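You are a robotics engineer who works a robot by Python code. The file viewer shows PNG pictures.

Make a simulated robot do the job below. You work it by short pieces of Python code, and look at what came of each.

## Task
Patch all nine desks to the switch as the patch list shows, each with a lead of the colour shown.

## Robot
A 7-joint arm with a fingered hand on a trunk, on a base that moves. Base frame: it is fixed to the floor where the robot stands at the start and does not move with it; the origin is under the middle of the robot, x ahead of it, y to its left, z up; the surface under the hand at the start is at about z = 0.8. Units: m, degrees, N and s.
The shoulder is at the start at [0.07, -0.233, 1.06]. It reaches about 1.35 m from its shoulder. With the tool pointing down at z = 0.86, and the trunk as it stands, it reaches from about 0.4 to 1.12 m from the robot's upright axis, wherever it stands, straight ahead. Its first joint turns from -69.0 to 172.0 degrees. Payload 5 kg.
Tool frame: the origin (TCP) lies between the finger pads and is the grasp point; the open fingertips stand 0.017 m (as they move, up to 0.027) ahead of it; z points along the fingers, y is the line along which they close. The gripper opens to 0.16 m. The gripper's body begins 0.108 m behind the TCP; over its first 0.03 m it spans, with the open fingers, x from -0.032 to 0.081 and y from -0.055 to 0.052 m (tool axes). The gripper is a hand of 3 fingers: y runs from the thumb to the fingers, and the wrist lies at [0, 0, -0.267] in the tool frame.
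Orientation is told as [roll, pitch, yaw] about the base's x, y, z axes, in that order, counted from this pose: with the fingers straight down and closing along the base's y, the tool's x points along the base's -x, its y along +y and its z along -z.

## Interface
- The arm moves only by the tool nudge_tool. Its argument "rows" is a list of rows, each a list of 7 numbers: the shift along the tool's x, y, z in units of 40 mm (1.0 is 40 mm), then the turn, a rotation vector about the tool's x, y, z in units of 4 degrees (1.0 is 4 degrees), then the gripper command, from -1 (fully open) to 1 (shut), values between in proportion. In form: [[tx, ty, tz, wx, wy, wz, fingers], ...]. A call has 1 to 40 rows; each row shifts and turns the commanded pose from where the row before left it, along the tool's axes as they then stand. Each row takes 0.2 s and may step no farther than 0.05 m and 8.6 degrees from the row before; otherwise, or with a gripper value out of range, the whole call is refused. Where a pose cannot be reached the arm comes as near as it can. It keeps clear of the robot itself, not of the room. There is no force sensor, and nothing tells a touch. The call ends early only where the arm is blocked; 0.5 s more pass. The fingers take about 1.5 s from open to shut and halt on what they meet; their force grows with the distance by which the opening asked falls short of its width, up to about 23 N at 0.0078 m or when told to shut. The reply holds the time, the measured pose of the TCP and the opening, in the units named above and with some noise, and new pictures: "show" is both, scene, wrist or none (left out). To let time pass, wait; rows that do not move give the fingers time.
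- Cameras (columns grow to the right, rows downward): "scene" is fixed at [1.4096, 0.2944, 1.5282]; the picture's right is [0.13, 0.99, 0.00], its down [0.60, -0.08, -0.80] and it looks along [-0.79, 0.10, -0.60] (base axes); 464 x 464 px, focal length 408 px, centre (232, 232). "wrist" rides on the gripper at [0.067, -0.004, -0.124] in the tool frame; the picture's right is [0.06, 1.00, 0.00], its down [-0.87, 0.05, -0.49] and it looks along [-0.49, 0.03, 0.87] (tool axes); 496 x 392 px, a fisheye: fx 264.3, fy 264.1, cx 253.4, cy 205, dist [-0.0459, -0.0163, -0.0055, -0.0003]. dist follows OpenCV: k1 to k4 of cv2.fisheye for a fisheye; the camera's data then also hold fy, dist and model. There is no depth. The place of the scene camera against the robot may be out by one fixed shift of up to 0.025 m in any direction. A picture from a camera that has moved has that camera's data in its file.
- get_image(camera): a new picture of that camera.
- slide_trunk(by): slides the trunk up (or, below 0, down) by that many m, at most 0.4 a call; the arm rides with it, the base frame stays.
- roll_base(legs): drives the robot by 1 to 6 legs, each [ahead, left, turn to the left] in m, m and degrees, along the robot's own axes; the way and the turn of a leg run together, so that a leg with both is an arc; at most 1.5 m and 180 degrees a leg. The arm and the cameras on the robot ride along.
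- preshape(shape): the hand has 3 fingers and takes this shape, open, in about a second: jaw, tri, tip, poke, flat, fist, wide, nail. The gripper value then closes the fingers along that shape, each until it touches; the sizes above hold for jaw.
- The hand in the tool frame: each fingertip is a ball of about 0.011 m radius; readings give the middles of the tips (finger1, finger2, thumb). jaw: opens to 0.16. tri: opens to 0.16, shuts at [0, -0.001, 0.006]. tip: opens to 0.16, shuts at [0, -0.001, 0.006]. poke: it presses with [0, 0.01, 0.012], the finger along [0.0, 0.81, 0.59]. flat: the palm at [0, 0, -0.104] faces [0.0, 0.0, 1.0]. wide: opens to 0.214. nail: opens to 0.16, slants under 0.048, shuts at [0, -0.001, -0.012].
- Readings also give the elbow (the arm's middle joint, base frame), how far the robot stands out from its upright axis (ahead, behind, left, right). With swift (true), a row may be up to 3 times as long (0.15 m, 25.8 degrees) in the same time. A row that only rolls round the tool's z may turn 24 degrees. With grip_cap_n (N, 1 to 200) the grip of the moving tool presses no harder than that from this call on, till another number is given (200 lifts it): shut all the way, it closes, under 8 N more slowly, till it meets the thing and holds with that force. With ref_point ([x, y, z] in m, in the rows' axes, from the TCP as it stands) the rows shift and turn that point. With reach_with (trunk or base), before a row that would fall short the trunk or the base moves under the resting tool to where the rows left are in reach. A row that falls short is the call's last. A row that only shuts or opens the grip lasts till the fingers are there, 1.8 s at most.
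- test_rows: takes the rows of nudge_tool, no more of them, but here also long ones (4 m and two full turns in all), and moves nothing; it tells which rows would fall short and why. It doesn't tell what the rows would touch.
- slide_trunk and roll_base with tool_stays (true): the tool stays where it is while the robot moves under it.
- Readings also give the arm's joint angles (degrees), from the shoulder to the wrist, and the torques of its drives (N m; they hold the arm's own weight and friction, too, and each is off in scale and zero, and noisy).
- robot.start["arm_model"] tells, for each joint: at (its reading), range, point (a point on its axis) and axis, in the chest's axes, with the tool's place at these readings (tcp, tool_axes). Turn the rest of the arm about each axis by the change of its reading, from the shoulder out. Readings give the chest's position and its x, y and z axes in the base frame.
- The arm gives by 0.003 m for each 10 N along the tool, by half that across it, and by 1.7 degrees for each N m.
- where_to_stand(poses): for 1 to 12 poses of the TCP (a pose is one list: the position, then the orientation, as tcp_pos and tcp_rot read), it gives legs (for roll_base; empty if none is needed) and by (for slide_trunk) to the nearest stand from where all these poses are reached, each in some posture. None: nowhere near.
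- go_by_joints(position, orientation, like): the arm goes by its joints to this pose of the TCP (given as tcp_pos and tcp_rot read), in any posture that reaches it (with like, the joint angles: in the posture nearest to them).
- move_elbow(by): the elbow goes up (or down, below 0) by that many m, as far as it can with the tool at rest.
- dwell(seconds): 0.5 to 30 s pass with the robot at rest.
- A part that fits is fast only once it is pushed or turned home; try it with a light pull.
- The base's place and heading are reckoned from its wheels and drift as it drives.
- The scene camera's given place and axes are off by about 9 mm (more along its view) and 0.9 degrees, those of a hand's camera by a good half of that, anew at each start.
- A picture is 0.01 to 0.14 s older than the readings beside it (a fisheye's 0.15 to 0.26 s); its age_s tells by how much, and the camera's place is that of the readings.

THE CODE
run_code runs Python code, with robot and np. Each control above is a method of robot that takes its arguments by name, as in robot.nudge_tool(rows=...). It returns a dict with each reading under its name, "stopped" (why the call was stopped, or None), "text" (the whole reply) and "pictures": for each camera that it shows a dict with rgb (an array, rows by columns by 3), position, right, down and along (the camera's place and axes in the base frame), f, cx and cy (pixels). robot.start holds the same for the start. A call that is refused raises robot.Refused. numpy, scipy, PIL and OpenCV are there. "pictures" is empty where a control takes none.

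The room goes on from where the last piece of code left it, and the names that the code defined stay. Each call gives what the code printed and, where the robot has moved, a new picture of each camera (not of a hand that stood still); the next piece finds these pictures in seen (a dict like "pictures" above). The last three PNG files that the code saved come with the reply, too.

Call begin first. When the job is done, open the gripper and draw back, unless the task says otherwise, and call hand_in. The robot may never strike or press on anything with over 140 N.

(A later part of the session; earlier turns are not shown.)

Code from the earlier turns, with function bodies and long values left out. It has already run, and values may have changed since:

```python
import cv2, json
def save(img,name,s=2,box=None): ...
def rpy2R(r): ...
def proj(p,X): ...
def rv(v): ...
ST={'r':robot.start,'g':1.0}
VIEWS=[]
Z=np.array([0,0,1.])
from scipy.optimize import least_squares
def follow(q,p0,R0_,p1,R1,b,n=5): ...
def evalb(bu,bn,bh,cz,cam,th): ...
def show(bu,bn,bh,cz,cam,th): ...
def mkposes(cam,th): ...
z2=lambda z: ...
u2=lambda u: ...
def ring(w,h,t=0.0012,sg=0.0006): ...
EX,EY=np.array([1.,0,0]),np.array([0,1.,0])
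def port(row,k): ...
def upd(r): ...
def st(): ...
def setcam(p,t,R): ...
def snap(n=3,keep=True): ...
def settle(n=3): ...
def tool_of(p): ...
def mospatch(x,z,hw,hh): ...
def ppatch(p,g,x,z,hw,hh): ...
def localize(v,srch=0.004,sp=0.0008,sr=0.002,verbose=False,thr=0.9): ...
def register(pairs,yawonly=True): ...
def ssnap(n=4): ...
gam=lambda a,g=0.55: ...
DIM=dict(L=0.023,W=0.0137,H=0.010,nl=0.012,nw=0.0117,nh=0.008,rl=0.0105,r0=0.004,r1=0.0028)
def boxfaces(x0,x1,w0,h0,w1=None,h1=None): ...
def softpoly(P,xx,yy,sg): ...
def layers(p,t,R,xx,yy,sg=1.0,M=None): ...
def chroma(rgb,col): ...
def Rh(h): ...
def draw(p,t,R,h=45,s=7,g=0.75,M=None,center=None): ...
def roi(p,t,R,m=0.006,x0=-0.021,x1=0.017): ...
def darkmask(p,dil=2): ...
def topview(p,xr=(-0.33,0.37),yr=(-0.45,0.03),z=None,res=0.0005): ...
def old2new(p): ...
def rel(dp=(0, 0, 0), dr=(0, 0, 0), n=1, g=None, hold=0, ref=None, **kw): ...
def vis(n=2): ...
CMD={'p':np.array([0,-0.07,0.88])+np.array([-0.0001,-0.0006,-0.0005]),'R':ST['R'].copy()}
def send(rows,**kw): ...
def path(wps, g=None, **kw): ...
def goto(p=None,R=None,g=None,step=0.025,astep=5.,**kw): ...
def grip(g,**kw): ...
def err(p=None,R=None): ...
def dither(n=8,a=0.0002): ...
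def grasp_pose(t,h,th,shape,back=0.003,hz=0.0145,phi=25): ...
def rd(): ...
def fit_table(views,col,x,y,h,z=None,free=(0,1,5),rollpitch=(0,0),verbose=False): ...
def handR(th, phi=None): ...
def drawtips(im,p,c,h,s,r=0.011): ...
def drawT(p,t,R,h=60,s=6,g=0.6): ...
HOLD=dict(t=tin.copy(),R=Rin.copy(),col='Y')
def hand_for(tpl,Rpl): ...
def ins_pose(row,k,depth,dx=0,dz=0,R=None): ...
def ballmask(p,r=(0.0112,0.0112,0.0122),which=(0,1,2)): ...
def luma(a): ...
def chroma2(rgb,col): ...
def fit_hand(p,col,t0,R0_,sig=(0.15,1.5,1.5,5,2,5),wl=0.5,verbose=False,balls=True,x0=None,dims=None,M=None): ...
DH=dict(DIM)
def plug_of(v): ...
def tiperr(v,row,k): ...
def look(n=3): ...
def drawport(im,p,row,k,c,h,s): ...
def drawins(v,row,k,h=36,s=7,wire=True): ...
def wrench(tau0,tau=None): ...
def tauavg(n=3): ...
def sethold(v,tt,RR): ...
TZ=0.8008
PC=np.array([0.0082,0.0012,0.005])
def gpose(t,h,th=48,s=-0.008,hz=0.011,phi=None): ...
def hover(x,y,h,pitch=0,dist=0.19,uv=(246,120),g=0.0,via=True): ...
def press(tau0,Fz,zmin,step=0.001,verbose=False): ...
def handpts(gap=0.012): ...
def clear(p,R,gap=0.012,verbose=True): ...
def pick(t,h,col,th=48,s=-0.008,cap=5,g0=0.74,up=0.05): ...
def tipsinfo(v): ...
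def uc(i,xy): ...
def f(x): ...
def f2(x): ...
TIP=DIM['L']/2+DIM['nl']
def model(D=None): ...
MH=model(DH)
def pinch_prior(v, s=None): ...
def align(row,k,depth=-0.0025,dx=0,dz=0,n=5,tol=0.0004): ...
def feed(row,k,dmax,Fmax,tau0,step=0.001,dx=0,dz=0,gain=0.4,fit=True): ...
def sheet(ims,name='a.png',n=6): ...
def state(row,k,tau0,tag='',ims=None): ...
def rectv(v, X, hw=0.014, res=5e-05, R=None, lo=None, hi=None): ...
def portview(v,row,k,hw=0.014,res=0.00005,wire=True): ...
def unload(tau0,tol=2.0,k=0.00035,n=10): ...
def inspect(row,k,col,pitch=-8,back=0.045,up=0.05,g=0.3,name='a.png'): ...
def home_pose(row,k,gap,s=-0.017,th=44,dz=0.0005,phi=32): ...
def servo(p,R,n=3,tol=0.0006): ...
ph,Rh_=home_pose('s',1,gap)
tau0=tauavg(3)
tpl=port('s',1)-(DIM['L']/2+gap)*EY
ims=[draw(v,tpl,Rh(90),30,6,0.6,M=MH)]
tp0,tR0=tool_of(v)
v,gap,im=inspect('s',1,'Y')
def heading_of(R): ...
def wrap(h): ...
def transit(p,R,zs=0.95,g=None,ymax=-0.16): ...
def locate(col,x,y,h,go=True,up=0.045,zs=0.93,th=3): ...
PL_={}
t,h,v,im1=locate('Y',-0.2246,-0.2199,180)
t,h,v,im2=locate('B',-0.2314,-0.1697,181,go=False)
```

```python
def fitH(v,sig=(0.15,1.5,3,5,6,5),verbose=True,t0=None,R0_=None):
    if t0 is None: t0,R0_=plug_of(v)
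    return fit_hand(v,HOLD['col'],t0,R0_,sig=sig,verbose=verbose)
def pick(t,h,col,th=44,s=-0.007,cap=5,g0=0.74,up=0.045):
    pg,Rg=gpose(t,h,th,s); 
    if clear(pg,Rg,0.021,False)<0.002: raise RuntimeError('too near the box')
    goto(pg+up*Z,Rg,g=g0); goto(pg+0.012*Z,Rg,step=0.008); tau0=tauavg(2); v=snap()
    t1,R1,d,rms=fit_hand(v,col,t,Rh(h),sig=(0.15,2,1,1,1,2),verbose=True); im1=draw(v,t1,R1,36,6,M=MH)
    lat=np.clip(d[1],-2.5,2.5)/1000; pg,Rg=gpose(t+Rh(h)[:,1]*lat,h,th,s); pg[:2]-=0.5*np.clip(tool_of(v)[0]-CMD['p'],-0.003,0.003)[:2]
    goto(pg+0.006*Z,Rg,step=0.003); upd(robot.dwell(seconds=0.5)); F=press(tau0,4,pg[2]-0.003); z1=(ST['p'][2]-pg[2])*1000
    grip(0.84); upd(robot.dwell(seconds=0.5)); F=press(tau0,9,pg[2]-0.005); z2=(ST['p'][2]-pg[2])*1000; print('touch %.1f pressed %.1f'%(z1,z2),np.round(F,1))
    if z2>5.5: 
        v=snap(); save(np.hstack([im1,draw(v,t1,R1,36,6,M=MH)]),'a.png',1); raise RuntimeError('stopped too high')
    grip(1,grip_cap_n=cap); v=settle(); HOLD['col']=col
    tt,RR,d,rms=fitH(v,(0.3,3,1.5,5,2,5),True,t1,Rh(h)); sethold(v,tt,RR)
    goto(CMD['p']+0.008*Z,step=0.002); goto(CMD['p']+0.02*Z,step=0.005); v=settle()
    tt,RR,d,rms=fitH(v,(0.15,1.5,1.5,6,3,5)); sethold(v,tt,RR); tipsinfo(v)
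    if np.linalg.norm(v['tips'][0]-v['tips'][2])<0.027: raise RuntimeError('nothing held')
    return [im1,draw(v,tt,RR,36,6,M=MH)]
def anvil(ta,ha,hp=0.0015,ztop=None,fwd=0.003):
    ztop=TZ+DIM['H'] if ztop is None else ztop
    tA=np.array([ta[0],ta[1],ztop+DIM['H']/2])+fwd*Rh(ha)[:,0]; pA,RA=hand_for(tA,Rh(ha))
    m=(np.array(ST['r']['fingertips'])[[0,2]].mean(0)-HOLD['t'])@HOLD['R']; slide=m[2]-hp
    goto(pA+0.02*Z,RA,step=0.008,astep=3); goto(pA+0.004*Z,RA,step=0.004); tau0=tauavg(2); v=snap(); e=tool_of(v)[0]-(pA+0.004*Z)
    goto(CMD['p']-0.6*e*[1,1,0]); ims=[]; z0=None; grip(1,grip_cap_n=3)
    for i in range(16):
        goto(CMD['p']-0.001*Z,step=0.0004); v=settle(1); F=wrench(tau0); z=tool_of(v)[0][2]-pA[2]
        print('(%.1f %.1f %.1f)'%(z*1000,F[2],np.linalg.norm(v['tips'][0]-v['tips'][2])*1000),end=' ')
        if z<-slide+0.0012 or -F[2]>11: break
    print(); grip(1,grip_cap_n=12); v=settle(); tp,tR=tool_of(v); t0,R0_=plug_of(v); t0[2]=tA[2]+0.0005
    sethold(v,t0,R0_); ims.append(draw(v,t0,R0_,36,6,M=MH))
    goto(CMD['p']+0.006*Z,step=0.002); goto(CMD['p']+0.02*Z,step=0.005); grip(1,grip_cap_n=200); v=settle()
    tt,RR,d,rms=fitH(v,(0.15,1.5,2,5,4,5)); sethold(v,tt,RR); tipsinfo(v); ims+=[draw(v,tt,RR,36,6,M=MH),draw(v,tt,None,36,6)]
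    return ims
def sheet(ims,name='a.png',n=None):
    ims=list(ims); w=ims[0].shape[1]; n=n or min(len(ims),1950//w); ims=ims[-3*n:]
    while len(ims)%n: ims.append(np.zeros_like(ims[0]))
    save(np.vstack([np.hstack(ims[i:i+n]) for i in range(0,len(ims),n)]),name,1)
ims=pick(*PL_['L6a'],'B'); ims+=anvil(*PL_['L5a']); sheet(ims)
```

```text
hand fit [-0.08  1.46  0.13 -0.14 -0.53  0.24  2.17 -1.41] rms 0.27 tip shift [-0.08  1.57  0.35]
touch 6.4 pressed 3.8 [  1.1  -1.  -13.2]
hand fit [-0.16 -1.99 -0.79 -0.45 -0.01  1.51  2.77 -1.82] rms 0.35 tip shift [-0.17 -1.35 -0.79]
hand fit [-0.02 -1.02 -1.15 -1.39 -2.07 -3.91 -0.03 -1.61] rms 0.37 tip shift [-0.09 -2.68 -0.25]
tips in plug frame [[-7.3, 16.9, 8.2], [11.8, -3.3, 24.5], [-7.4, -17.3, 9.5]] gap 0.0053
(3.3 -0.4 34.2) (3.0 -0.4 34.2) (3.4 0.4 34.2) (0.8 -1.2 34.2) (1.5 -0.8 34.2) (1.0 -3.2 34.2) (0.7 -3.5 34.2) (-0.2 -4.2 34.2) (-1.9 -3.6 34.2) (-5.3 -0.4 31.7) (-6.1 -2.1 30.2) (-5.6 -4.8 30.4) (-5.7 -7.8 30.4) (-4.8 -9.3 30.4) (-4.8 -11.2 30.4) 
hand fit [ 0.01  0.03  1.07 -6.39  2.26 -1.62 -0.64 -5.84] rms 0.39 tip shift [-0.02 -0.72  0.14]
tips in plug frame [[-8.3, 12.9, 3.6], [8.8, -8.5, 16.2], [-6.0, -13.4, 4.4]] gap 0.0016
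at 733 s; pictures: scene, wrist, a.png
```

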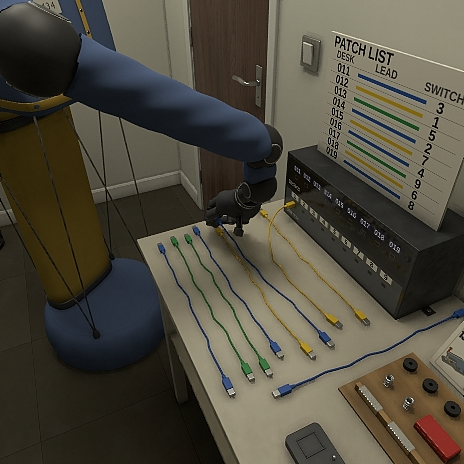

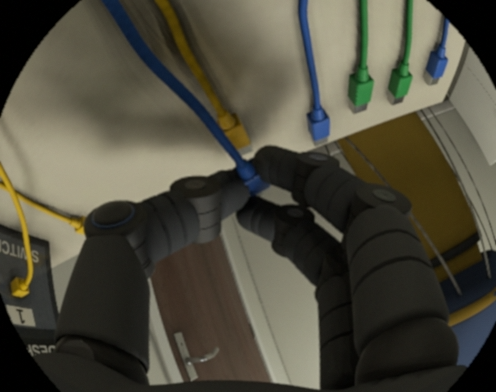

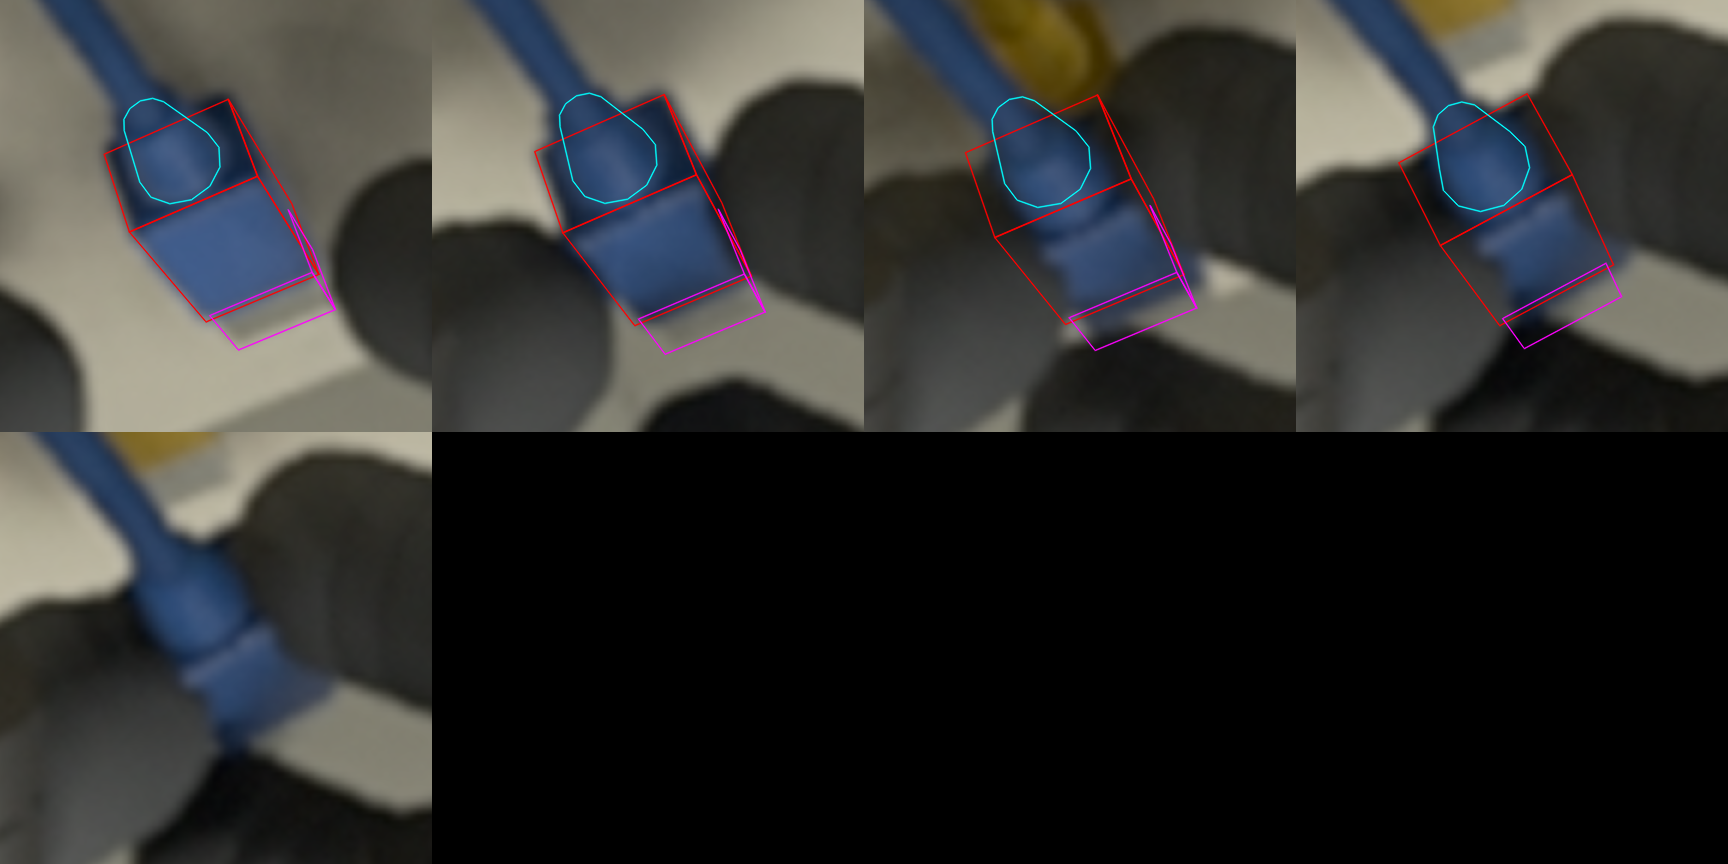

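```python
def prior_from_tips(v,s=None):
    # square the held plug to the pinch line and centre it between the pads
    F,T=v['tips'][0],v['tips'][2]; L=(F-T)/np.linalg.norm(F-T); a=HOLD['R'][:,0]; a=a-L*(a@L); a/=np.linalg.norm(a)
    l=np.cross(HOLD['R'][:,2],a); l/=np.linalg.norm(l); R=np.c_[a,l,np.cross(a,l)]; m=(F+T)/2; q=(m-HOLD['t'])@HOLD['R']
    return m-R@np.array([q[0] if s is None else s,-0.0015,q[2]]),R
HOLD['R']=HOLD['R']@rv(np.radians([4,0,0])); HOLD['t'],HOLD['R']=prior_from_tips(VIEWS[-1]); tipsinfo(VIEWS[-1])
wp=[hand_for(np.array([-0.21,-0.2,0.885]),Rh(170)),hand_for(np.array([-0.15,-0.14,0.90]),Rh(110)),ins_pose('s',2,-0.04,dz=0.03),ins_pose('s',2,-0.012,dz=0.03)]
path([(p,R,0.008,2.5) for p,R in wp]); va=look(16)
goto(*ins_pose('s',2,-0.004),step=0.004); vb=look(16); st(); tipsinfo(vb)
def plugview(v,t=None,R=None,hw=0.016,res=0.00005,wire=True):
    if t is None: t,R=plug_of(v)
    t0,_=plug_of(v); im,pj=rectv(v,t0+0.004*Z,hw,res)
    if wire:
        Lh,Wh,Hh=DH['L']/2,DH['W']/2,DH['H']/2
        for P,c in (([(-Lh,Wh,Hh),(-Lh,-Wh,Hh),(Lh,Wh,Hh),(Lh,-Wh,Hh),(-Lh,Wh,-Hh),(-Lh,-Wh,-Hh),(-Lh-0.009,0,0)],(255,0,0)),([(TIP-0.002,0.00585,0.004),(TIP-0.002,-0.00585,0.004)],(255,0,255))):
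            for q in pj(np.array(P)@R.T+t): cv2.circle(im,tuple(np.round(q).astype(int)),3,c,-1)
    return im
save(np.hstack([plugview(va),plugview(vb)]),'a.png',1.4)
```

```text
tips in plug frame [[-7.1, 11.7, 2.7], [8.0, -10.2, 16.9], [-7.1, -14.7, 5.3]] gap 0.0016
t 746.3 pos [-0.1261 -0.0346  0.8731] rot [ 29.8 -36.4  51. ] gap 0.001 q [ 65  40 -90  99 -29 -15  18] elb [-0.05 -0.7   1.23]
tips in plug frame [[-7.1, 11.7, 2.7], [8.0, -10.2, 16.9], [-7.6, -15.7, 3.7]] gap 0.001
at 746 s; pictures: scene, wrist, a.png
```

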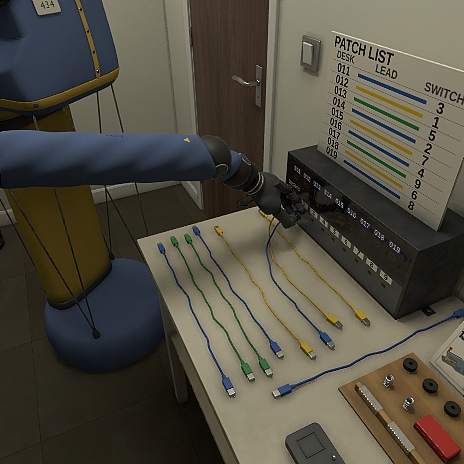

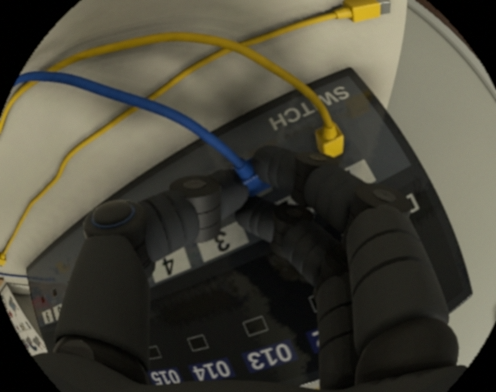

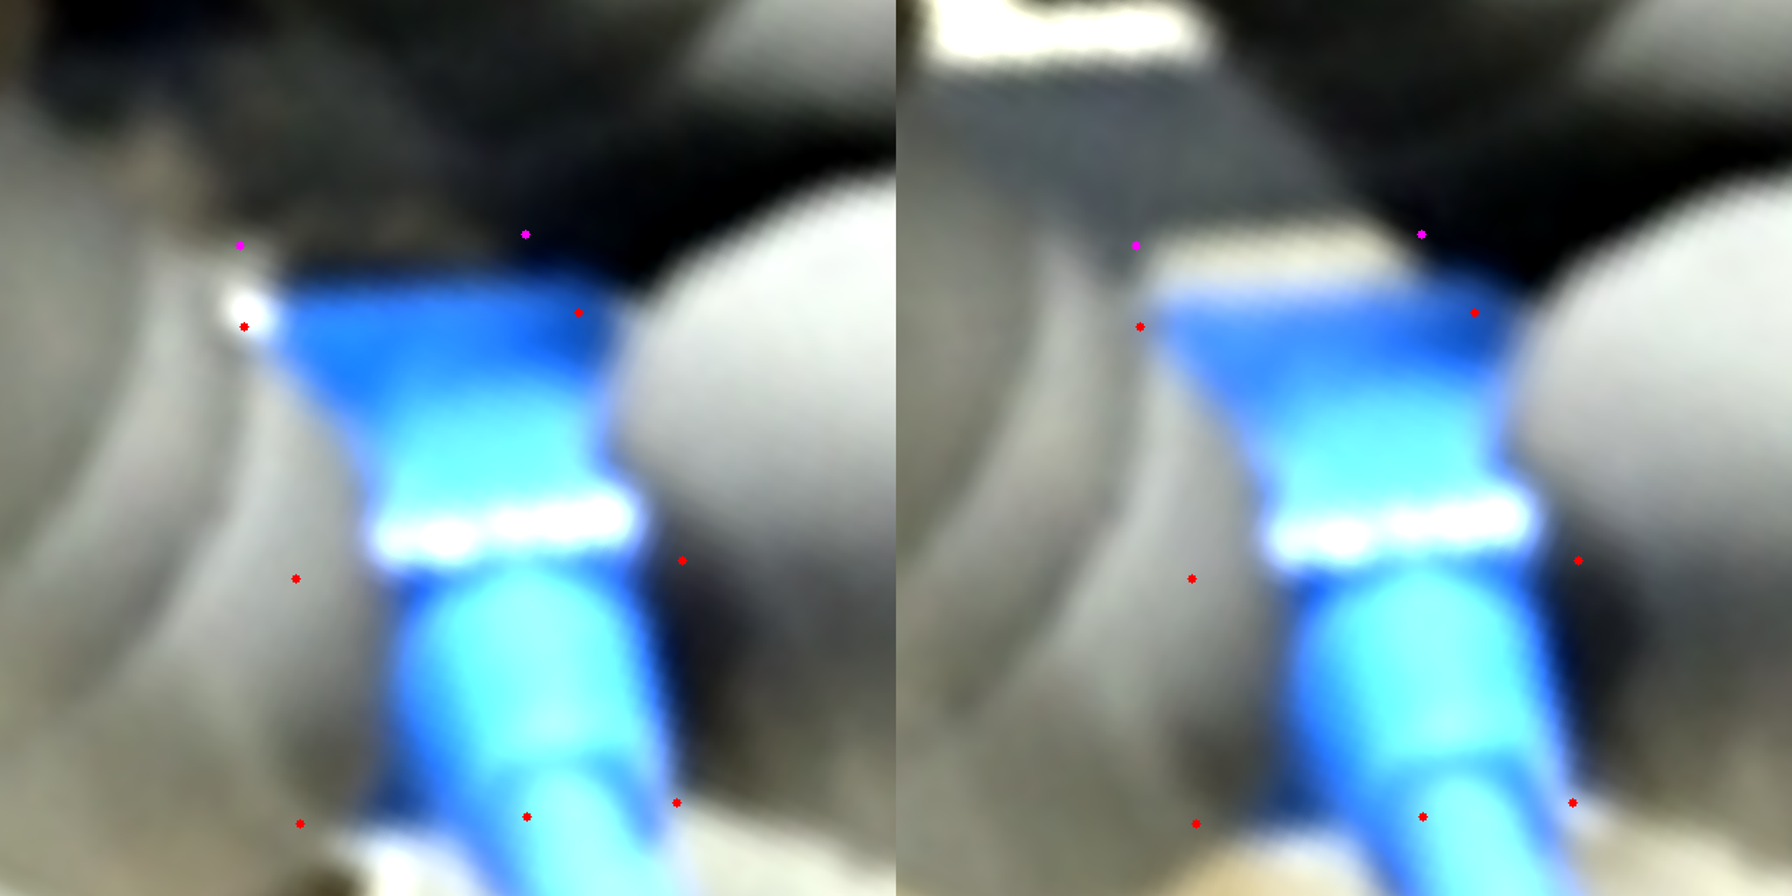

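```python
from scipy.ndimage import gaussian_filter1d, map_coordinates
def prof(img,v,t,R,P,dirn,span=0.003,wid=None):
    o=np.arange(-span,span+1e-9,0.00005); P=np.array(P,float); dirn=np.array(dirn,float)
    W_=[np.zeros(3)] if wid is None else [np.array(wid)*k for k in(-1,-0.5,0,0.5,1)]
    out=0
    for w in W_:
        uv=proj(v,(P+w+o[:,None]*dirn)@R.T+t); out=out+map_coordinates(img,[uv[:,1],uv[:,0]],order=3,prefilter=False)
    return o,out/len(W_)
def edge_fit(v,col,t0,R0_,sig=(0.8,2.0,3,5,1.5),nose=True,verbose=True):
    from scipy.ndimage import spline_filter
    C=spline_filter(chroma2(v['rgb'],col)); Yl=spline_filter(luma(v['rgb'])); a=v['rgb']; Wt=spline_filter(a.min(2).astype(float))
    Lh,Wh,Hh=DH['L']/2,DH['W']/2,DH['H']/2; d=np.zeros(5); sig=np.array(sig,float)
    pose=lambda d:(t0+R0_@np.array([0,d[0],d[1]])/1000,R0_@rv(np.radians(d[2:])))
    for it in range(3):
        t,R=pose(d); obs=[]; span=(0.003,0.0016,0.0012)[it]
        def add(nm,P,dirn,off,sd): 
            P=np.array(P,float); dirn=np.array(dirn,float); obs.append((nm,P,dirn,proj(v,(P+off*dirn)@R.T+t),sd))
        for y in(-0.003,-0.001,0.001,0.003):
            o,p=prof(C,v,t,R,(Lh,y,Hh),Z,span,(0,0.0008,0)); g=np.gradient(np.log(np.maximum(p,0)+0.5*max(p.max(),0.05))); i=g.argmin()
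            if 0<i<len(o)-1: add('front',(Lh,y,Hh),Z,o[i]-EB['front'],0.25)
        for y in(-0.0025,-0.0008,0.0008,0.0025):
            o,p=prof(Wt,v,t,R,(-Lh,y,Hh),Z,span,(0,0.0008,0)); i=p.argmax()
            if 0<i<len(o)-1: add('rear',(-Lh,y,Hh),Z,o[i]-EB['rear'],0.3)
        for s_,r_ in((-0.0135,0.0036),(-0.016,0.0032)):
            e=[]
            for sg in(1,-1):
                o,p=prof(C,v,t,R,(s_,sg*r_,0),(0,sg,0),0.002,(0,0,0.0007)); i=np.gradient(p).argmin(); e.append(o[i] if 0<i<len(o)-1 else np.nan)
            if not np.isnan(e).any(): add('rel',(s_,0,0),EY,(e[0]-e[1])/2-EB['rel'],0.4)
        if nose:
            P=(Lh+0.0075,0.00585,0.004); o,p=prof(Yl,v,t,R,P,EY,0.0016,(0.0012,0,0)); g=np.gradient(p)/0.05; i=g.argmin()
            if 0<i<len(o)-1 and g[i]<-4: add('nose',P,EY,o[i]-EB['nose'],0.3)
        def f(d):
            t,R=pose(d); out=[]
            for nm,P,dirn,uv,sd in obs:
                q=proj(v,np.array([P,P+0.001*dirn,P+0.001*np.cross(dirn,EX)])@R.T+t); e=q[2]-q[0]; n=np.array([-e[1],e[0]]); n/=n@(q[1]-q[0]); out.append((uv-q[0])@n/sd)
            return np.r_[out,d/sig]
        s=least_squares(f,d,loss='soft_l1',f_scale=2); d=s.x
    t,R=pose(d)
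    if verbose: print('edge fit',np.round(d,2),'tip shift',np.round((t+R[:,0]*TIP-t0-R0_[:,0]*TIP)@R0_*1000,2),' '.join('%s%.1f'%(o[0][:2],r*o[4]) for o,r in zip(obs,s.fun)))
    return t,R,d
EB=dict(front=0.0,rear=0.0003,rel=0.0,nose=0.0)
print(len(VIEWS))
ims=[]
for q in(va,vb):
    t,R,d=edge_fit(q,'B',*plug_of(q)); ims.append(plugview(q,t,R))
HB=dict(HOLD)
cand=[q for q in VIEWS if q is not None and abs(q['tp'][0]+0.18)<0.012 and -0.05<q['tp'][1]<0 and q['gap']<0.002 and 0.86<q['tp'][2]<0.88]
print([(q['id'],round(q['tp'][1]*1000)) for q in cand])
save(np.hstack(ims),'a.png',1.2)
```

```text
254
edge fit [-0.57  1.56 -0.59 -1.65  0.48] tip shift [-0.01 -0.36  2.27] fr-0.1 fr-0.1 fr0.1 fr0.0 re0.1 re0.1 re-0.0 re-0.2 re-0.2 re0.1
edge fit [-0.59  1.46 -0.94 -1.1   0.53] tip shift [-0.01 -0.36  1.93] fr-0.0 fr-0.0 fr0.0 fr0.1 re0.1 re0.1 re-0.0 re-0.2 re-0.2 re0.1 no-0.0
[(149, -41), (150, -33), (151, -32), (152, -34), (153, -34), (154, -32), (155, -30), (156, -30), (157, -30), (158, -30), (159, -30), (160, -30), (161, -28), (162, -28), (163, -28), (164, -29), (165, -29), (166, -29), (167, -28), (168, -29), (169, -28), (170, -28), (171, -27), (172, -27), (173, -33), (174, -33), (175, -33), (176, -33), (177, -33), (178, -34), (179, -34), (180, -33), (181, -32), (182, -30), (183, -31), (184, -29), (185, -29), (186, -29), (187, -27), (188, -25), (189, -24), (190, -23), (191, -24), (192, -22), (193, -22), (194, -22), (195, -22), (196, -22), (197, -22), (198, -21), (199, -21), (200, -21), (201, -21), (202, -21), (203, -21), (204, -23)]
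at 746 s; pictures: a.png
```

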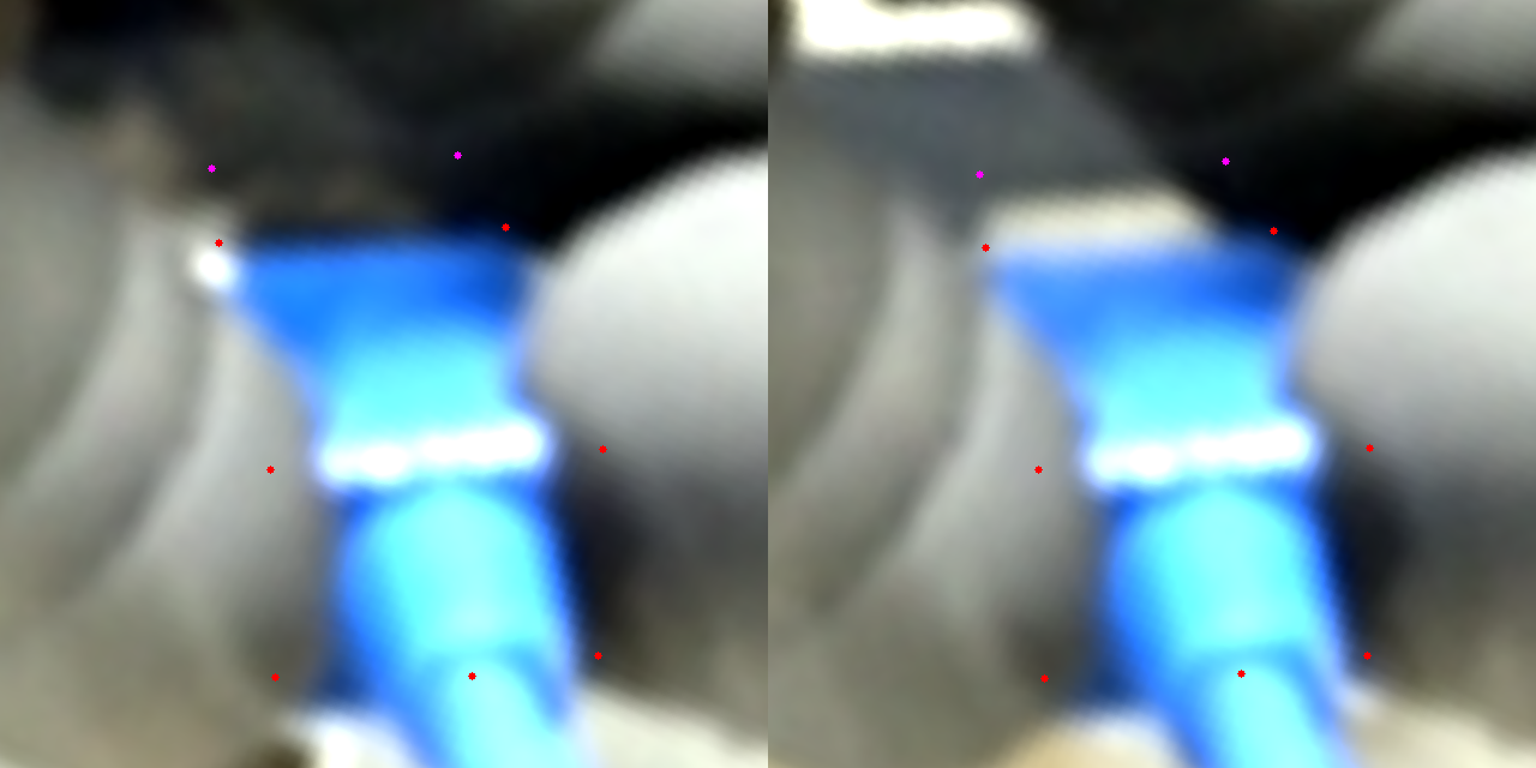

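```python
out=[]
for i in(173,178,183,185,187,188,189,190,191,192,196,204):
    q=localize(VIEWS[i]); tp,tR=tool_of(q); m=tp+tR@q['tips'][[0,2]].mean(0); t0=port('s',1).copy(); t0[1]=m[1]+0.0083
    t,R,d=edge_fit(q,'Y',t0,Rh(90),sig=(2,2,3,5,2),verbose=False); e=t+R[:,0]*TIP-port('s',1)
    print(i,'tip',np.round(e*1000,2),'d',np.round(d,2),'tips',np.round((q['tips'][[0,2]]@tR.T+tp-t)@R*1000,1).tolist())
```

```text
173 tip [-2.73 -2.58  0.2 ] d [ 2.05 -0.48 -1.74 -1.63  1.59] tips [[-8.0, 11.5, 1.0], [-8.6, -17.0, 1.9]]
178 tip [ 0.29 -1.82  1.08] d [ 0.44  0.75 -2.52 -0.73 -1.73] tips [[-8.6, 12.0, 1.2], [-7.8, -16.5, 1.6]]
183 tip [-2.33  2.15  1.4 ] d [ 1.44  1.01 -0.32 -0.93  2.07] tips [[-7.9, 11.9, 0.9], [-8.9, -16.6, 2.4]]
185 tip [0.34 3.55 1.14] d [-0.49  0.67 -1.8  -1.1   0.35] tips [[-7.8, 11.7, 0.1], [-8.7, -14.3, 2.6]]
187 tip [-0.1   4.97  1.23] d [-0.59  0.89 -1.63 -0.83  1.62] tips [[-7.6, 11.5, 0.1], [-9.0, -14.4, 2.6]]
188 tip [0.67 6.23 1.3 ] d [-0.83  1.24 -1.95 -0.16  0.37] tips [[-7.9, 11.7, 0.3], [-8.8, -14.3, 2.6]]
189 tip [0.57 7.25 1.29] d [-0.72  1.16 -1.25 -0.3   0.34] tips [[-7.9, 11.6, 0.2], [-8.7, -14.3, 2.8]]
190 tip [0.61 7.86 1.4 ] d [-0.73  0.86 -1.63 -1.27  0.26] tips [[-7.9, 11.8, 0.2], [-8.7, -14.2, 2.7]]
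191 tip [-0.25  8.31  1.08] d [ 0.04  0.8  -1.98 -0.67  0.48] tips [[-7.9, 10.8, 0.4], [-8.7, -15.2, 2.7]]
192 tip [-0.32  9.51  1.09] d [ 0.02  0.21 -2.88 -2.08  0.67] tips [[-7.8, 10.7, 0.7], [-8.7, -15.3, 2.6]]
196 tip [0.85 9.72 1.17] d [-1.15  0.29 -1.6  -2.06  0.68] tips [[-7.8, 11.8, 0.3], [-8.7, -14.1, 2.8]]
204 tip [-0.15  9.22  1.82] d [ 0.07  1.39 -1.73 -1.01  0.18] tips [[-7.5, 12.0, -0.4], [-9.0, -15.1, 1.9]]
at 746 s; pictures: none, as the robot has not moved
```

```python
EB.update(front=0.00093,rear=0.00068)
def nomtips(v):
    T=v['tips'].copy(); T[:,0]=[0.015,-0.015,0]; return T
def prior_from_tips(v,s=None):
    F,_,T=nomtips(v); L=(F-T)/np.linalg.norm(F-T); a=HOLD['R'][:,0]; up=HOLD['R'][:,2]
    a=np.cross(L,up); a/=np.linalg.norm(a); l=np.cross(up,a); R=np.c_[a,l,up]; m=(F+T)/2; q=(m-HOLD['t'])@HOLD['R']
    return m-R@np.array([q[0] if s is None else s,-0.0016,q[2]]),R
def refine(v,use_prior=True,nose=True):
    if use_prior: HOLD['t'],HOLD['R']=prior_from_tips(v)
    t,R,d=edge_fit(v,HOLD['col'],*plug_of(v),nose=nose); R=R@rv(np.radians([1.0,0,0])); sethold(v,t,R); tipsinfo(v); return d
def feed(row,k,dmax,Fmax,tau0,step=0.0012,dx=0,dz=0,gain=0.4,quiet=False):
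    log=[]
    for i in range(25):
        v=look(2); e,a=tiperr(v,row,k); F=wrench(tau0); log.append('(%.1f %.1f %.1f|%.0f %.0f %.0f)'%(*(e*1000),*F))
        if e[1]>dmax or F[1]>Fmax: break
        c=gain*(e-[dx,0,dz])*[1,0,1] if e[1]<0.001 else np.clip(0.00012*F*[1,0,1],-0.0005,0.0005)
        goto(CMD['p']+step*EY-c,step=step/2)
    print('feed',' '.join(log)); return v,e,F
def align(row,k,depth=-0.003,dx=0,dz=0,n=5,tol=0.0004):
    v=look(2); e,a=tiperr(v,row,k); e=e-[dx,depth,dz]
    Rc=rv(-np.radians(a))@CMD['R']; pt=HOLD['t']+HOLD['R'][:,0]*TIP
    goto(CMD['p']+(CMD['R']-Rc)@pt-e,Rc,step=0.002,astep=1.5)
    for i in range(n):
        v=look(2); e,a=tiperr(v,row,k); e=e-[dx,depth,dz]
        if max(abs(e[0]),abs(e[2]))<tol and abs(e[1])<0.0015: break
        goto(CMD['p']-0.6*e)
    print('aligned',v['nf'],np.round(e*1000,2),np.round(a,1)); return v
refine(vb); v=align('s',2); v=look(12); refine(v); im1=plugview(v); v=align('s',2); tau0=tauavg(3)
v,e,F=feed('s',2,0.0065,15,tau0); v=look(12); t,R,d=edge_fit(v,'B',*plug_of(v),nose=False); print('in port',np.round((t+R[:,0]*TIP-port('s',2))*1000,1))
save(np.hstack([im1,plugview(v)]),'a.png',1)
```

```text
edge fit [-0.39  0.69 -0.86  0.54  0.27] tip shift [-0.   -0.28  0.46] fr0.0 fr-0.0 fr-0.0 fr0.0 re0.1 re0.1 re0.0 re-0.2 re-0.2 re0.1 no-0.0
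tips in plug frame [[-7.0, 12.4, 1.9], [7.7, -9.6, 16.3], [-7.8, -15.0, 3.0]] gap 0.001
aligned 5 [-0.31  0.14 -0.03] [ 0.   0.1 -0. ]
edge fit [-0.64  0.01 -1.19 -0.09 -0.31] tip shift [-0.   -0.77  0.04] fr0.0 fr0.1 fr-0.1 fr0.1 re0.1 re0.1 re-0.0 re-0.2 re-0.1 re0.1 no-0.1
tips in plug frame [[-7.2, 12.5, 2.0], [7.9, -9.3, 16.3], [-7.6, -14.9, 3.0]] gap 0.001
aligned 5 [ 0.07  0.52 -0.18] [ 0.1 -0.3  0.1]
feed (0.1 -2.5 -0.2|-0 0 0) (0.4 -0.9 -0.3|0 1 -0) (-0.1 -0.1 0.2|0 -0 0) (0.1 1.4 -0.1|0 -1 1) (0.6 1.5 0.6|-0 -0 0) (0.4 2.2 0.2|0 1 -0) (0.7 3.1 0.2|-1 3 -2) (0.2 3.9 0.0|-1 3 -1) (0.3 4.4 0.3|-1 4 -1) (0.6 5.2 0.1|2 6 0) (0.5 5.2 0.1|3 9 0) (0.3 5.5 0.1|4 13 -0) (-0.1 5.8 -0.0|2 17 -1)
edge fit [-0.1  -0.16 -1.64 -0.89  0.18] tip shift [-0.   -0.02  0.21] fr0.0 fr0.0 fr-0.2 fr0.1 re0.1 re0.1 re-0.1 re-0.2 re-0.2 re0.1
in port [-0.1  5.8  0.2]
at 773 s; pictures: scene, wrist, a.png
```

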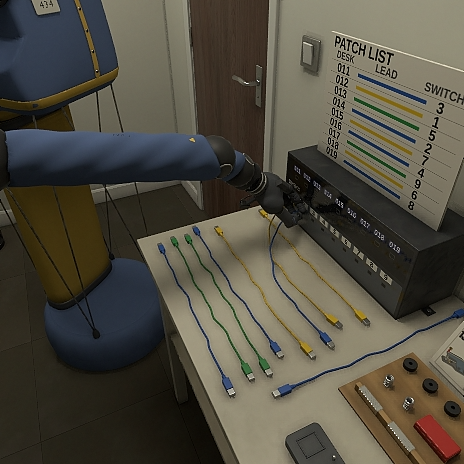

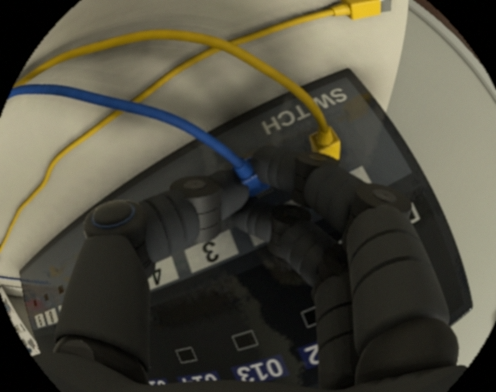

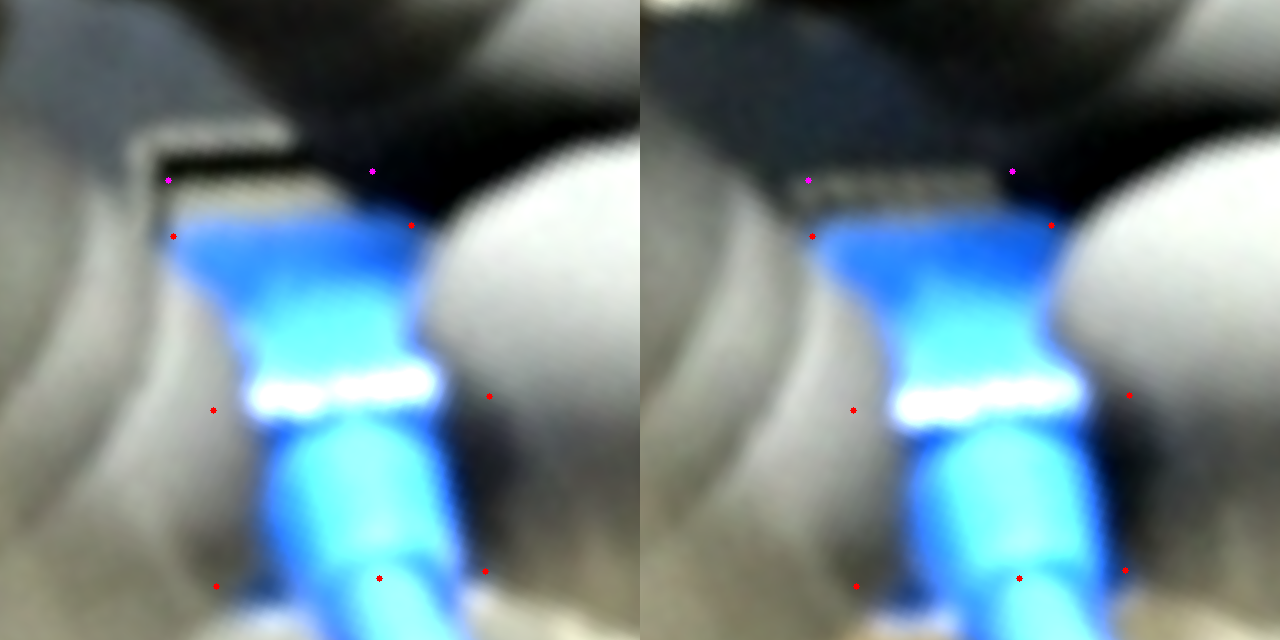

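```python
def pivot(deg):
    m=np.array(ST['r']['fingertips'])[[0,2]].mean(0); m[0]=0.0075; c=CMD['p']+CMD['R']@m; R0_=CMD['R'].copy(); n=int(np.ceil(abs(deg)/2.))
    wp=[]
    for i in range(1,n+1):
        R=rv(EX*np.radians(deg*i/n))@R0_; wp.append((c-R@m,R))
    path(wp)
    # the plug keeps its attitude in the port
    Q=R0_.T@rv(-EX*np.radians(deg))@R0_; HOLD['t']=m+Q@(HOLD['t']-m); HOLD['R']=Q@HOLD['R']
def theta_now(): return np.degrees(np.arctan2(CMD['R'][1,2],-CMD['R'][2,2]))
def gravity_shift(q0,tau0): return tau0
unload(tau0); print('theta',theta_now()); qa=ST['r']['joint angles']; ta_=tauavg(3)
pivot(17); v=look(8); tb_=tauavg(3); print('theta',theta_now(),tiperr(v,'s',2),ta_,tb_); tipsinfo(v); st()
t,R,d=edge_fit(v,'B',*plug_of(v),nose=False); save(plugview(v),'a.png',1)
```

```text
unloaded [ 2.5  1.7 -0.3] 9
theta 44.7838592090862
theta 61.783859209086145 (array([0.0022, 0.0056, 0.0006]), array([ 0.1913, -0.1917,  0.3131])) [50.12    5.1867 20.4433  6.8233  3.55    0.5867 -0.1233] [46.4767 10.9567 19.79    8.46    4.0233  0.84   -0.0867]
tips in plug frame [[-8.1, 10.8, 2.0], [1.5, -13.3, 18.5], [-6.8, -14.8, 3.1]] gap 0.0012
t 795.0 pos [-0.1312 -0.0268  0.8679] rot [ 45.4 -49.   41.3] gap 0.0012 q [ 56  42 -89  98  -8  -7   4] elb [-0.08 -0.75  1.18]
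edge fit [-0.66 -0.32 -0.52 -1.79  0.48] tip shift [-0.01 -0.45  0.44] fr0.1 fr0.0 fr-0.1 re-0.1 re0.1 re-0.2 re0.1
at 795 s; pictures: scene, wrist, a.png
```

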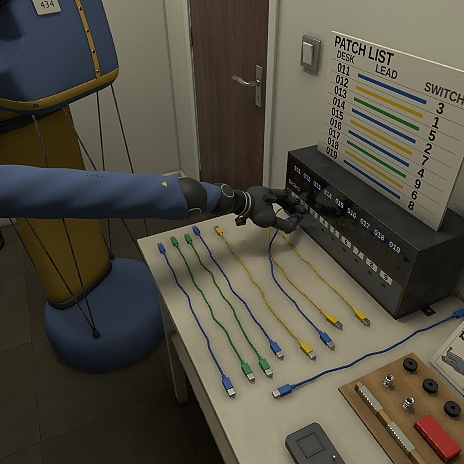

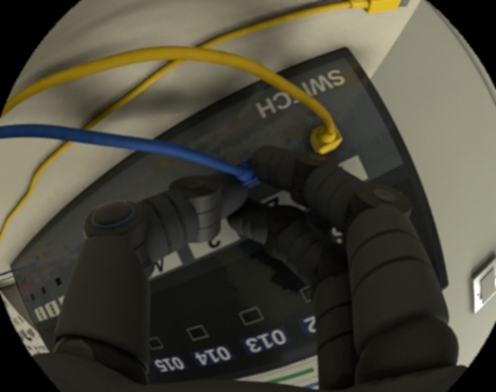

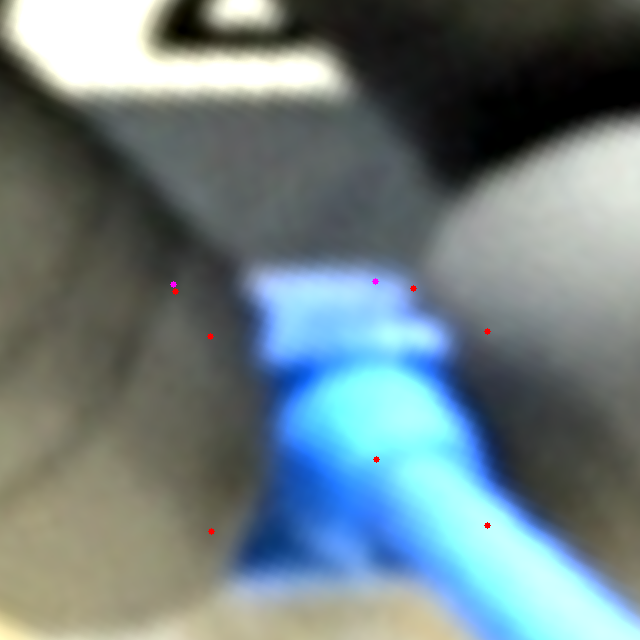

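```python
def centre(row,k,n=4,tol=0.0006):
    for i in range(n):
        v=look(2); e,a=tiperr(v,row,k)
        if max(abs(e[0]),abs(e[2]))<tol: break
        goto(CMD['p']-0.8*e*[1,0,1],step=0.0007)
    print('centred',v['nf'],np.round(e*1000,1)); return e
e=centre('s',2); tau1=tauavg(3)
v,e,F=feed('s',2,0.0145,24,tau1); tipsinfo(v)
```

```text
centred 6 [ 0.   5.  -0.5]
feed (0.0 5.0 -0.5|-0 1 -0) (-0.2 5.3 0.1|-1 2 -0) (-0.2 5.6 -0.1|-1 2 -1) (0.0 5.6 -0.3|-0 4 -0) (0.4 7.2 0.1|-0 6 -0) (0.7 7.9 0.2|1 9 -1) (0.1 8.5 0.3|-1 10 -1) (0.4 8.9 -0.6|-0 11 -3) (0.3 9.6 0.0|-1 13 -2) (0.5 9.9 0.2|-0 14 -2) (0.2 10.2 0.6|-1 14 -1) (0.5 11.6 0.4|2 15 -1) (0.2 12.0 0.6|1 17 -0) (0.0 12.4 0.6|1 19 -2) (-0.1 12.8 0.6|2 23 -3) (-0.5 12.9 0.6|1 23 -1) (-0.7 13.3 0.6|2 25 -1)
tips in plug frame [[-7.6, 12.5, 1.2], [-0.8, -14.5, 19.3], [-7.8, -14.3, 3.4]] gap 0.001
at 821 s; pictures: scene, wrist
```

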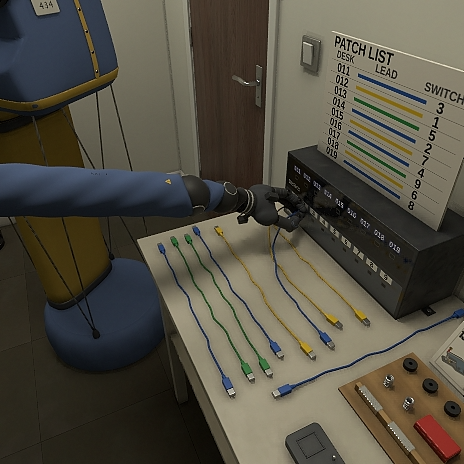

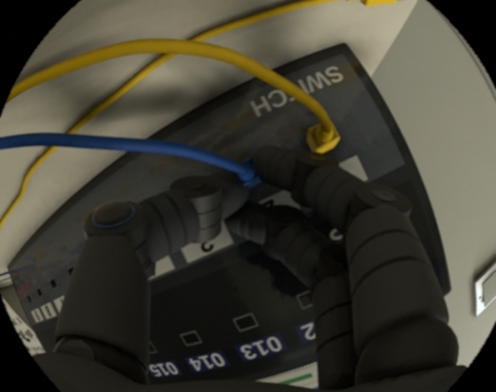

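```python
import types
names=[n for n,v in globals().items() if isinstance(v,types.FunctionType)]
print(ST); print(CMD)
print(wrench(tau1))
```

```text
save (img, name, s=2, box=None)
rpy2R (r)
R2rpy (R)
camR (p)
ray_c (p, uv)
ray (p, uv)
proj_c (p, c)
proj (p, X)
onz (p, uv, z)
tri (obs)
sb (x, y)
wc (x, y)
sa (x, y)
rv (v)
fk (q, chest=None, full=False)
upd (r)
st ()
mkrows (p0, R0_, p1, R1, g, step=0.03, astep=6.0, nmin=1)
goto (p=None, R=None, g=None, step=0.025, astep=5.0, **kw)
snap (n=3, keep=True)
test (p, R, g=0)
w3 (x, y)
W (u, n, z)
settle (n=3)
calv (u, n, z, rot, g=-0.6)
ortho (p, O, e1, e2, r1, r2, res=0.0005)
least_squares (fun, x0, jac='2-point', bounds=(-inf, inf), method='trf', ftol=1e-08, xtol=1e-08, gtol=1e-08, x_scale=None, loss='linear', f_scale=1.0, diff_step=None, tr_solver=None, tr_options=None, jac_sparsity=None, max_nfev=None, verbose=0, args=(), kwargs=None, callback=None, workers=None)
rel (dp=(0, 0, 0), dr=(0, 0, 0), n=1, g=None, hold=0, ref=None, **kw)
cal (v, he=None, d=None)
plane (pl=None)
gray (a)
patch (p, c, hw, hh, res=0.0004)
match (T, I)
refview (name)
gather (srch=0.007)
solve (obs, perview=None)
camat (tp_, R, dist, uv=(253, 110))
crop (v, X, h=40, s=6)
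uncrop (v, X, xy, h=55, s=6)
onplane (p, uv, P0, nrm)
uvn (X)
plugR (heading, theta, cam='back', phi=24.6)
fkb (q, base)
ik (p, R, q0, base, it=60, k0=0.15)
mkposes (cam, th)
follow (q, p0, R0_, p1, R1, b, n=5)
evalb (bu, bn, bh, cz, cam, th)
show (bu, bn, bh, cz, cam, th)
z2 (z)
u2 (u)
ring (w, h, t=0.0012, sg=0.0006)
port (row, k)
setcam (p, t, R)
tool_of (p)
mospatch (x, z, hw, hh)
ppatch (p, g, x, z, hw, hh)
localize (v, srch=0.004, sp=0.0008, sr=0.002, verbose=False, thr=0.9)
register (pairs, yawonly=True)
ssnap (n=4)
gam (a, g=0.55)
boxfaces (x0, x1, w0, h0, w1=None, h1=None)
model (D=None)
softpoly (P, xx, yy, sg)
layers (p, t, R, xx, yy, sg=1.0, M=None)
chroma (rgb, col)
Rh (h)
draw (p, t, R, h=45, s=7, g=0.75, M=None, center=None)
roi (p, t, R, m=0.006, x0=-0.021, x1=0.017)
darkmask (p, dil=2)
fit_table (views, col, x, y, h, z=None, free=(0, 1, 5), rollpitch=(0, 0), verbose=False)
topview (p, xr=(-0.33, 0.37), yr=(-0.45, 0.03), z=None, res=0.0005)
old2new (p)
f (x)
vis (n=2)
send (rows, **kw)
path (wps, g=None, **kw)
grip (g, **kw)
err (p=None, R=None)
dither (n=8, a=0.0002)
grasp_pose (t, h, th, shape, back=0.003, hz=0.0145, phi=25)
rd ()
gpose (t, h, th=48, s=-0.008, hz=0.011, phi=None)
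handR (th, phi=None)
drawtips (im, p, c, h, s, r=0.011)
drawT (p, t, R, h=60, s=6, g=0.6)
hand_for (tpl, Rpl)
ins_pose (row, k, depth, dx=0, dz=0, R=None)
ballmask (p, r=(0.0112, 0.0112, 0.0122), which=(0, 1, 2))
luma (a)
chroma2 (rgb, col)
fit_hand (p, col, t0, R0_, sig=(0.15, 1.5, 1.5, 5, 2, 5), wl=0.5, verbose=False, balls=True, x0=None, dims=None, M=None)
plug_of (v)
tiperr (v, row, k)
look (n=3)
drawport (im, p, row, k, c, h, s)
drawins (v, row, k, h=36, s=7, wire=True)
wrench (tau0, tau=None)
tauavg (n=3)
sethold (v, tt, RR)
hover (x, y, h, pitch=0, dist=0.19, uv=(246, 120), g=0.0, via=True)
press (tau0, Fz, zmin, step=0.001, verbose=False)
handpts (gap=0.012)
clear (p, R, gap=0.012, verbose=True)
pick (t, h, col, th=44, s=-0.007, cap=5, g0=0.74, up=0.045)
tipsinfo (v)
uc (i, xy)
f2 (x)
pinch_prior (v, s=None)
align (row, k, depth=-0.003, dx=0, dz=0, n=5, tol=0.0004)
feed (row, k, dmax, Fmax, tau0, step=0.0012, dx=0, dz=0, gain=0.4, quiet=False)
sheet (ims, name='a.png', n=None)
state (row, k, tau0, tag='', ims=None)
rectv (v, X, hw=0.014, res=5e-05, R=None, lo=None, hi=None)
portview (v, row, k, hw=0.014, res=5e-05, wire=True)
unload (tau0, tol=2.0, k=0.00035, n=10)
home_pose (row, k, gap, s=-0.017, th=44, dz=0.0005, phi=32)
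servo (p, R, n=3, tol=0.0006)
heading_of (R)
wrap (h)
transit (p, R, zs=0.95, g=None, ymax=-0.16)
locate (col, x, y, h, go=True, up=0.045, zs=0.93, th=3)
fitH (v, sig=(0.15, 1.5, 3, 5, 6, 5), verbose=True, t0=None, R0_=None)
anvil (ta, ha, hp=0.0015, ztop=None, fwd=0.003)
prior_from_tips (v, s=None)
plugview (v, t=None, R=None, hw=0.016, res=5e-05, wire=True)
gaussian_filter1d (input, sigma, axis=-1, order=0, output=None, mode='reflect', cval=0.0, truncate=4.0, *, radius=None)
map_coordinates (input, coordinates, output=None, order=3, mode='constant', cval=0.0, prefilter=True)
prof (img, v, t, R, P, dirn, span=0.003, wid=None)
edge_fit (v, col, t0, R0_, sig=(0.8, 2.0, 3, 5, 1.5), nose=True, verbose=True)
nomtips (v)
refine (v, use_prior=True, nose=True)
pivot (deg)
theta_now ()
gravity_shift (q0, tau0)
centre (row, k, n=4, tol=0.0006)
{'r': {'stopped': None, 'text': 'time: 821.1\ntcp_pos: [0.4823, 0.5708, 0.8694]\ntcp_rot: [45.0, -48.7, 60.3]\nfinger_gap: 0.001\nshape: jaw\nfingertips: [[0.0149, 0.013, 0.0057], [-0.0151, -0.0007, 0.0015], [0.0, -0.0092, 0.0027]]\njoint angles: [56.5, 41.1, -89.4, 97.5, -7.7, -8.1, 4.8]\njoint torques: [53.04, -4.76, 25.75, 9.96, 7.25, 1.64, -0.14]\nelbow: [0.7686, -0.0875, 1.1759]\ntrunk travel left (down, up): [-0.816, 0.124]\nrobot x, y, heading: [0.0438, -0.1449, 56.5]\nstands out: [0.867, 0.28, 0.28, 0.665]\nchest position: [0.0524, -0.1429, 1.4263]\nchest axes: [[0.5525, 0.8335, -0.003], [-0.8335, 0.5525, 0.0055], [0.0062, -0.0005, 1.0]]', 'time': 821.1, 'tcp_pos': [0.4823, 0.5708, 0.8694], 'tcp_rot': [45.0, -48.7, 60.3], 'finger_gap': 0.001, 'shape': 'jaw', 'fingertips': [[0.0149, 0.013, 0.0057], [-0.0151, -0.0007, 0.0015], [0.0, -0.0092, 0.0027]], 'joint angles': [56.5, 41.1, -89.4, 97.5, -7.7, -8.1, 4.8], 'joint torques': [53.04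, -4.76, 25.75, 9.96, 7.25, 1.64, -0.14], 'elbow': [0.7686, -0.0875, 1.1759], 'trunk travel left (down, up)': [-0.816, 0.124], 'robot x, y, heading': [0.0438, -0.1449, 56.5], 'stands out': [0.867, 0.28, 0.28, 0.665], 'chest position': [0.0524, -0.1429, 1.4263], 'chest axes': [[0.5525, 0.8335, -0.003], [-0.8335, 0.5525, 0.0055], [0.0062, -0.0005, 1.0]], 'pictures': {}}, 'g': 1, 'p': array([-0.1327, -0.0197,  0.869 ]), 'R': array([[-0.4952, -0.866 , -0.0689],
       [-0.4363,  0.1794,  0.8817],
       [-0.7513,  0.4667, -0.4667]]), 'tp': array([ 0.  , -0.07,  0.88]), 'tR': array([[ 0.4163, -0.9092,  0.    ],
       [-0.7711, -0.353 ,  0.5299],
       [-0.4818, -0.2206, -0.848 ]]), 'bad': False, 'bias': array([-0.001 , -0.0015, -0.0005])}
{'p': array([-0.138 , -0.0091,  0.8652]), 'R': array([[-0.4924, -0.8667, -0.0798],
       [-0.4458,  0.1724,  0.8784],
       [-0.7475,  0.468 , -0.4713]])}
[ 1.6649 25.4625 -0.8849]
at 821 s; pictures: none, as the robot has not moved
```

```python
import dis
def rep(row,k,tau0,tag=''):
    v=look(2); e,a=tiperr(v,row,k); F=wrench(tau0,tauavg(2))
    print(tag,'e',np.round(e*1000,1),'F',np.round(F,1)); return e,F
e,F=rep('s',2,tau1)
for i in range(9):
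    goto(CMD['p']-EY*0.0015,step=0.001)
    e,F=rep('s',2,tau1)
    if F[1]<-2.5: break
```

```text
e [-0.8 13.4  0.7] F [ 1.4 25.9 -1.2]
 e [-0.8 13.3  0.7] F [ 1.8 22.8 -0.6]
 e [-0.8 13.2  0.7] F [ 0.6 20.7 -0.3]
 e [-0.5 12.8  0.8] F [ 1.9 13.3  0.9]
 e [-0.5 12.8  0.8] F [-0.4 11.7  1.2]
 e [-0.6 12.6  1.2] F [-0.4  8.5  3.1]
 e [-1.  12.7  2.3] F [-1.9  3.1  3.7]
 e [-0.8 12.5  2.3] F [-0.1 -2.3  4.8]
 e [-0.9 12.1  2.7] F [-1.  -2.8  3.1]
at 839 s; pictures: scene, wrist
```

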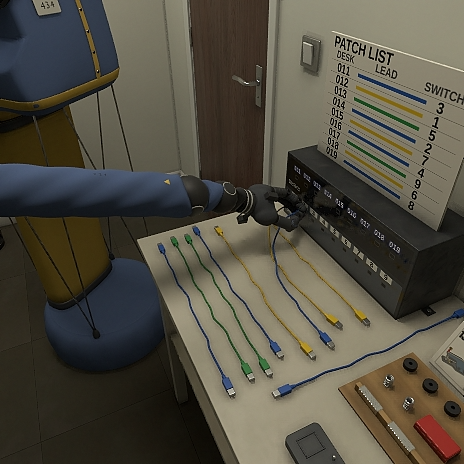

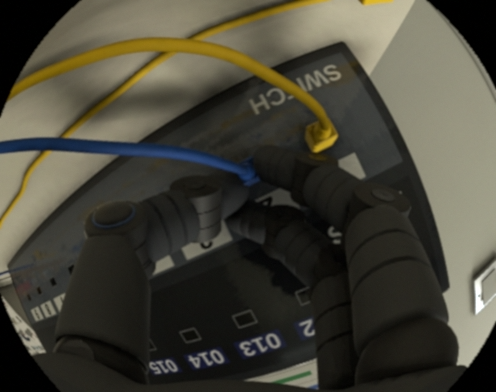

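```python
goto(CMD['p']+EY*0.001-Z*0.0012,step=0.001)
e,F=rep('s',2,tau1)
grip(0.85)
goto(CMD['p']-EY*0.008,step=0.003)
grip(0.74)
goto(CMD['p']-EY*0.02+Z*0.03,step=0.008)
goto(CMD['p']-EY*0.02+Z*0.03,step=0.01)
inspect('s',2,'B')
```

```text
e [-0.8 12.2  2.7] F [ 0.1 -1.1  1.7]
hand fit [ 0.21 -0.69  0.01  0.05  0.07  2.61  0.34 -0.08] rms 0.20 tip shift [ 0.18  0.42 -0.02]
s 2 nf 8 gap mm 0.8
at 851 s; pictures: scene, wrist, a.png
```

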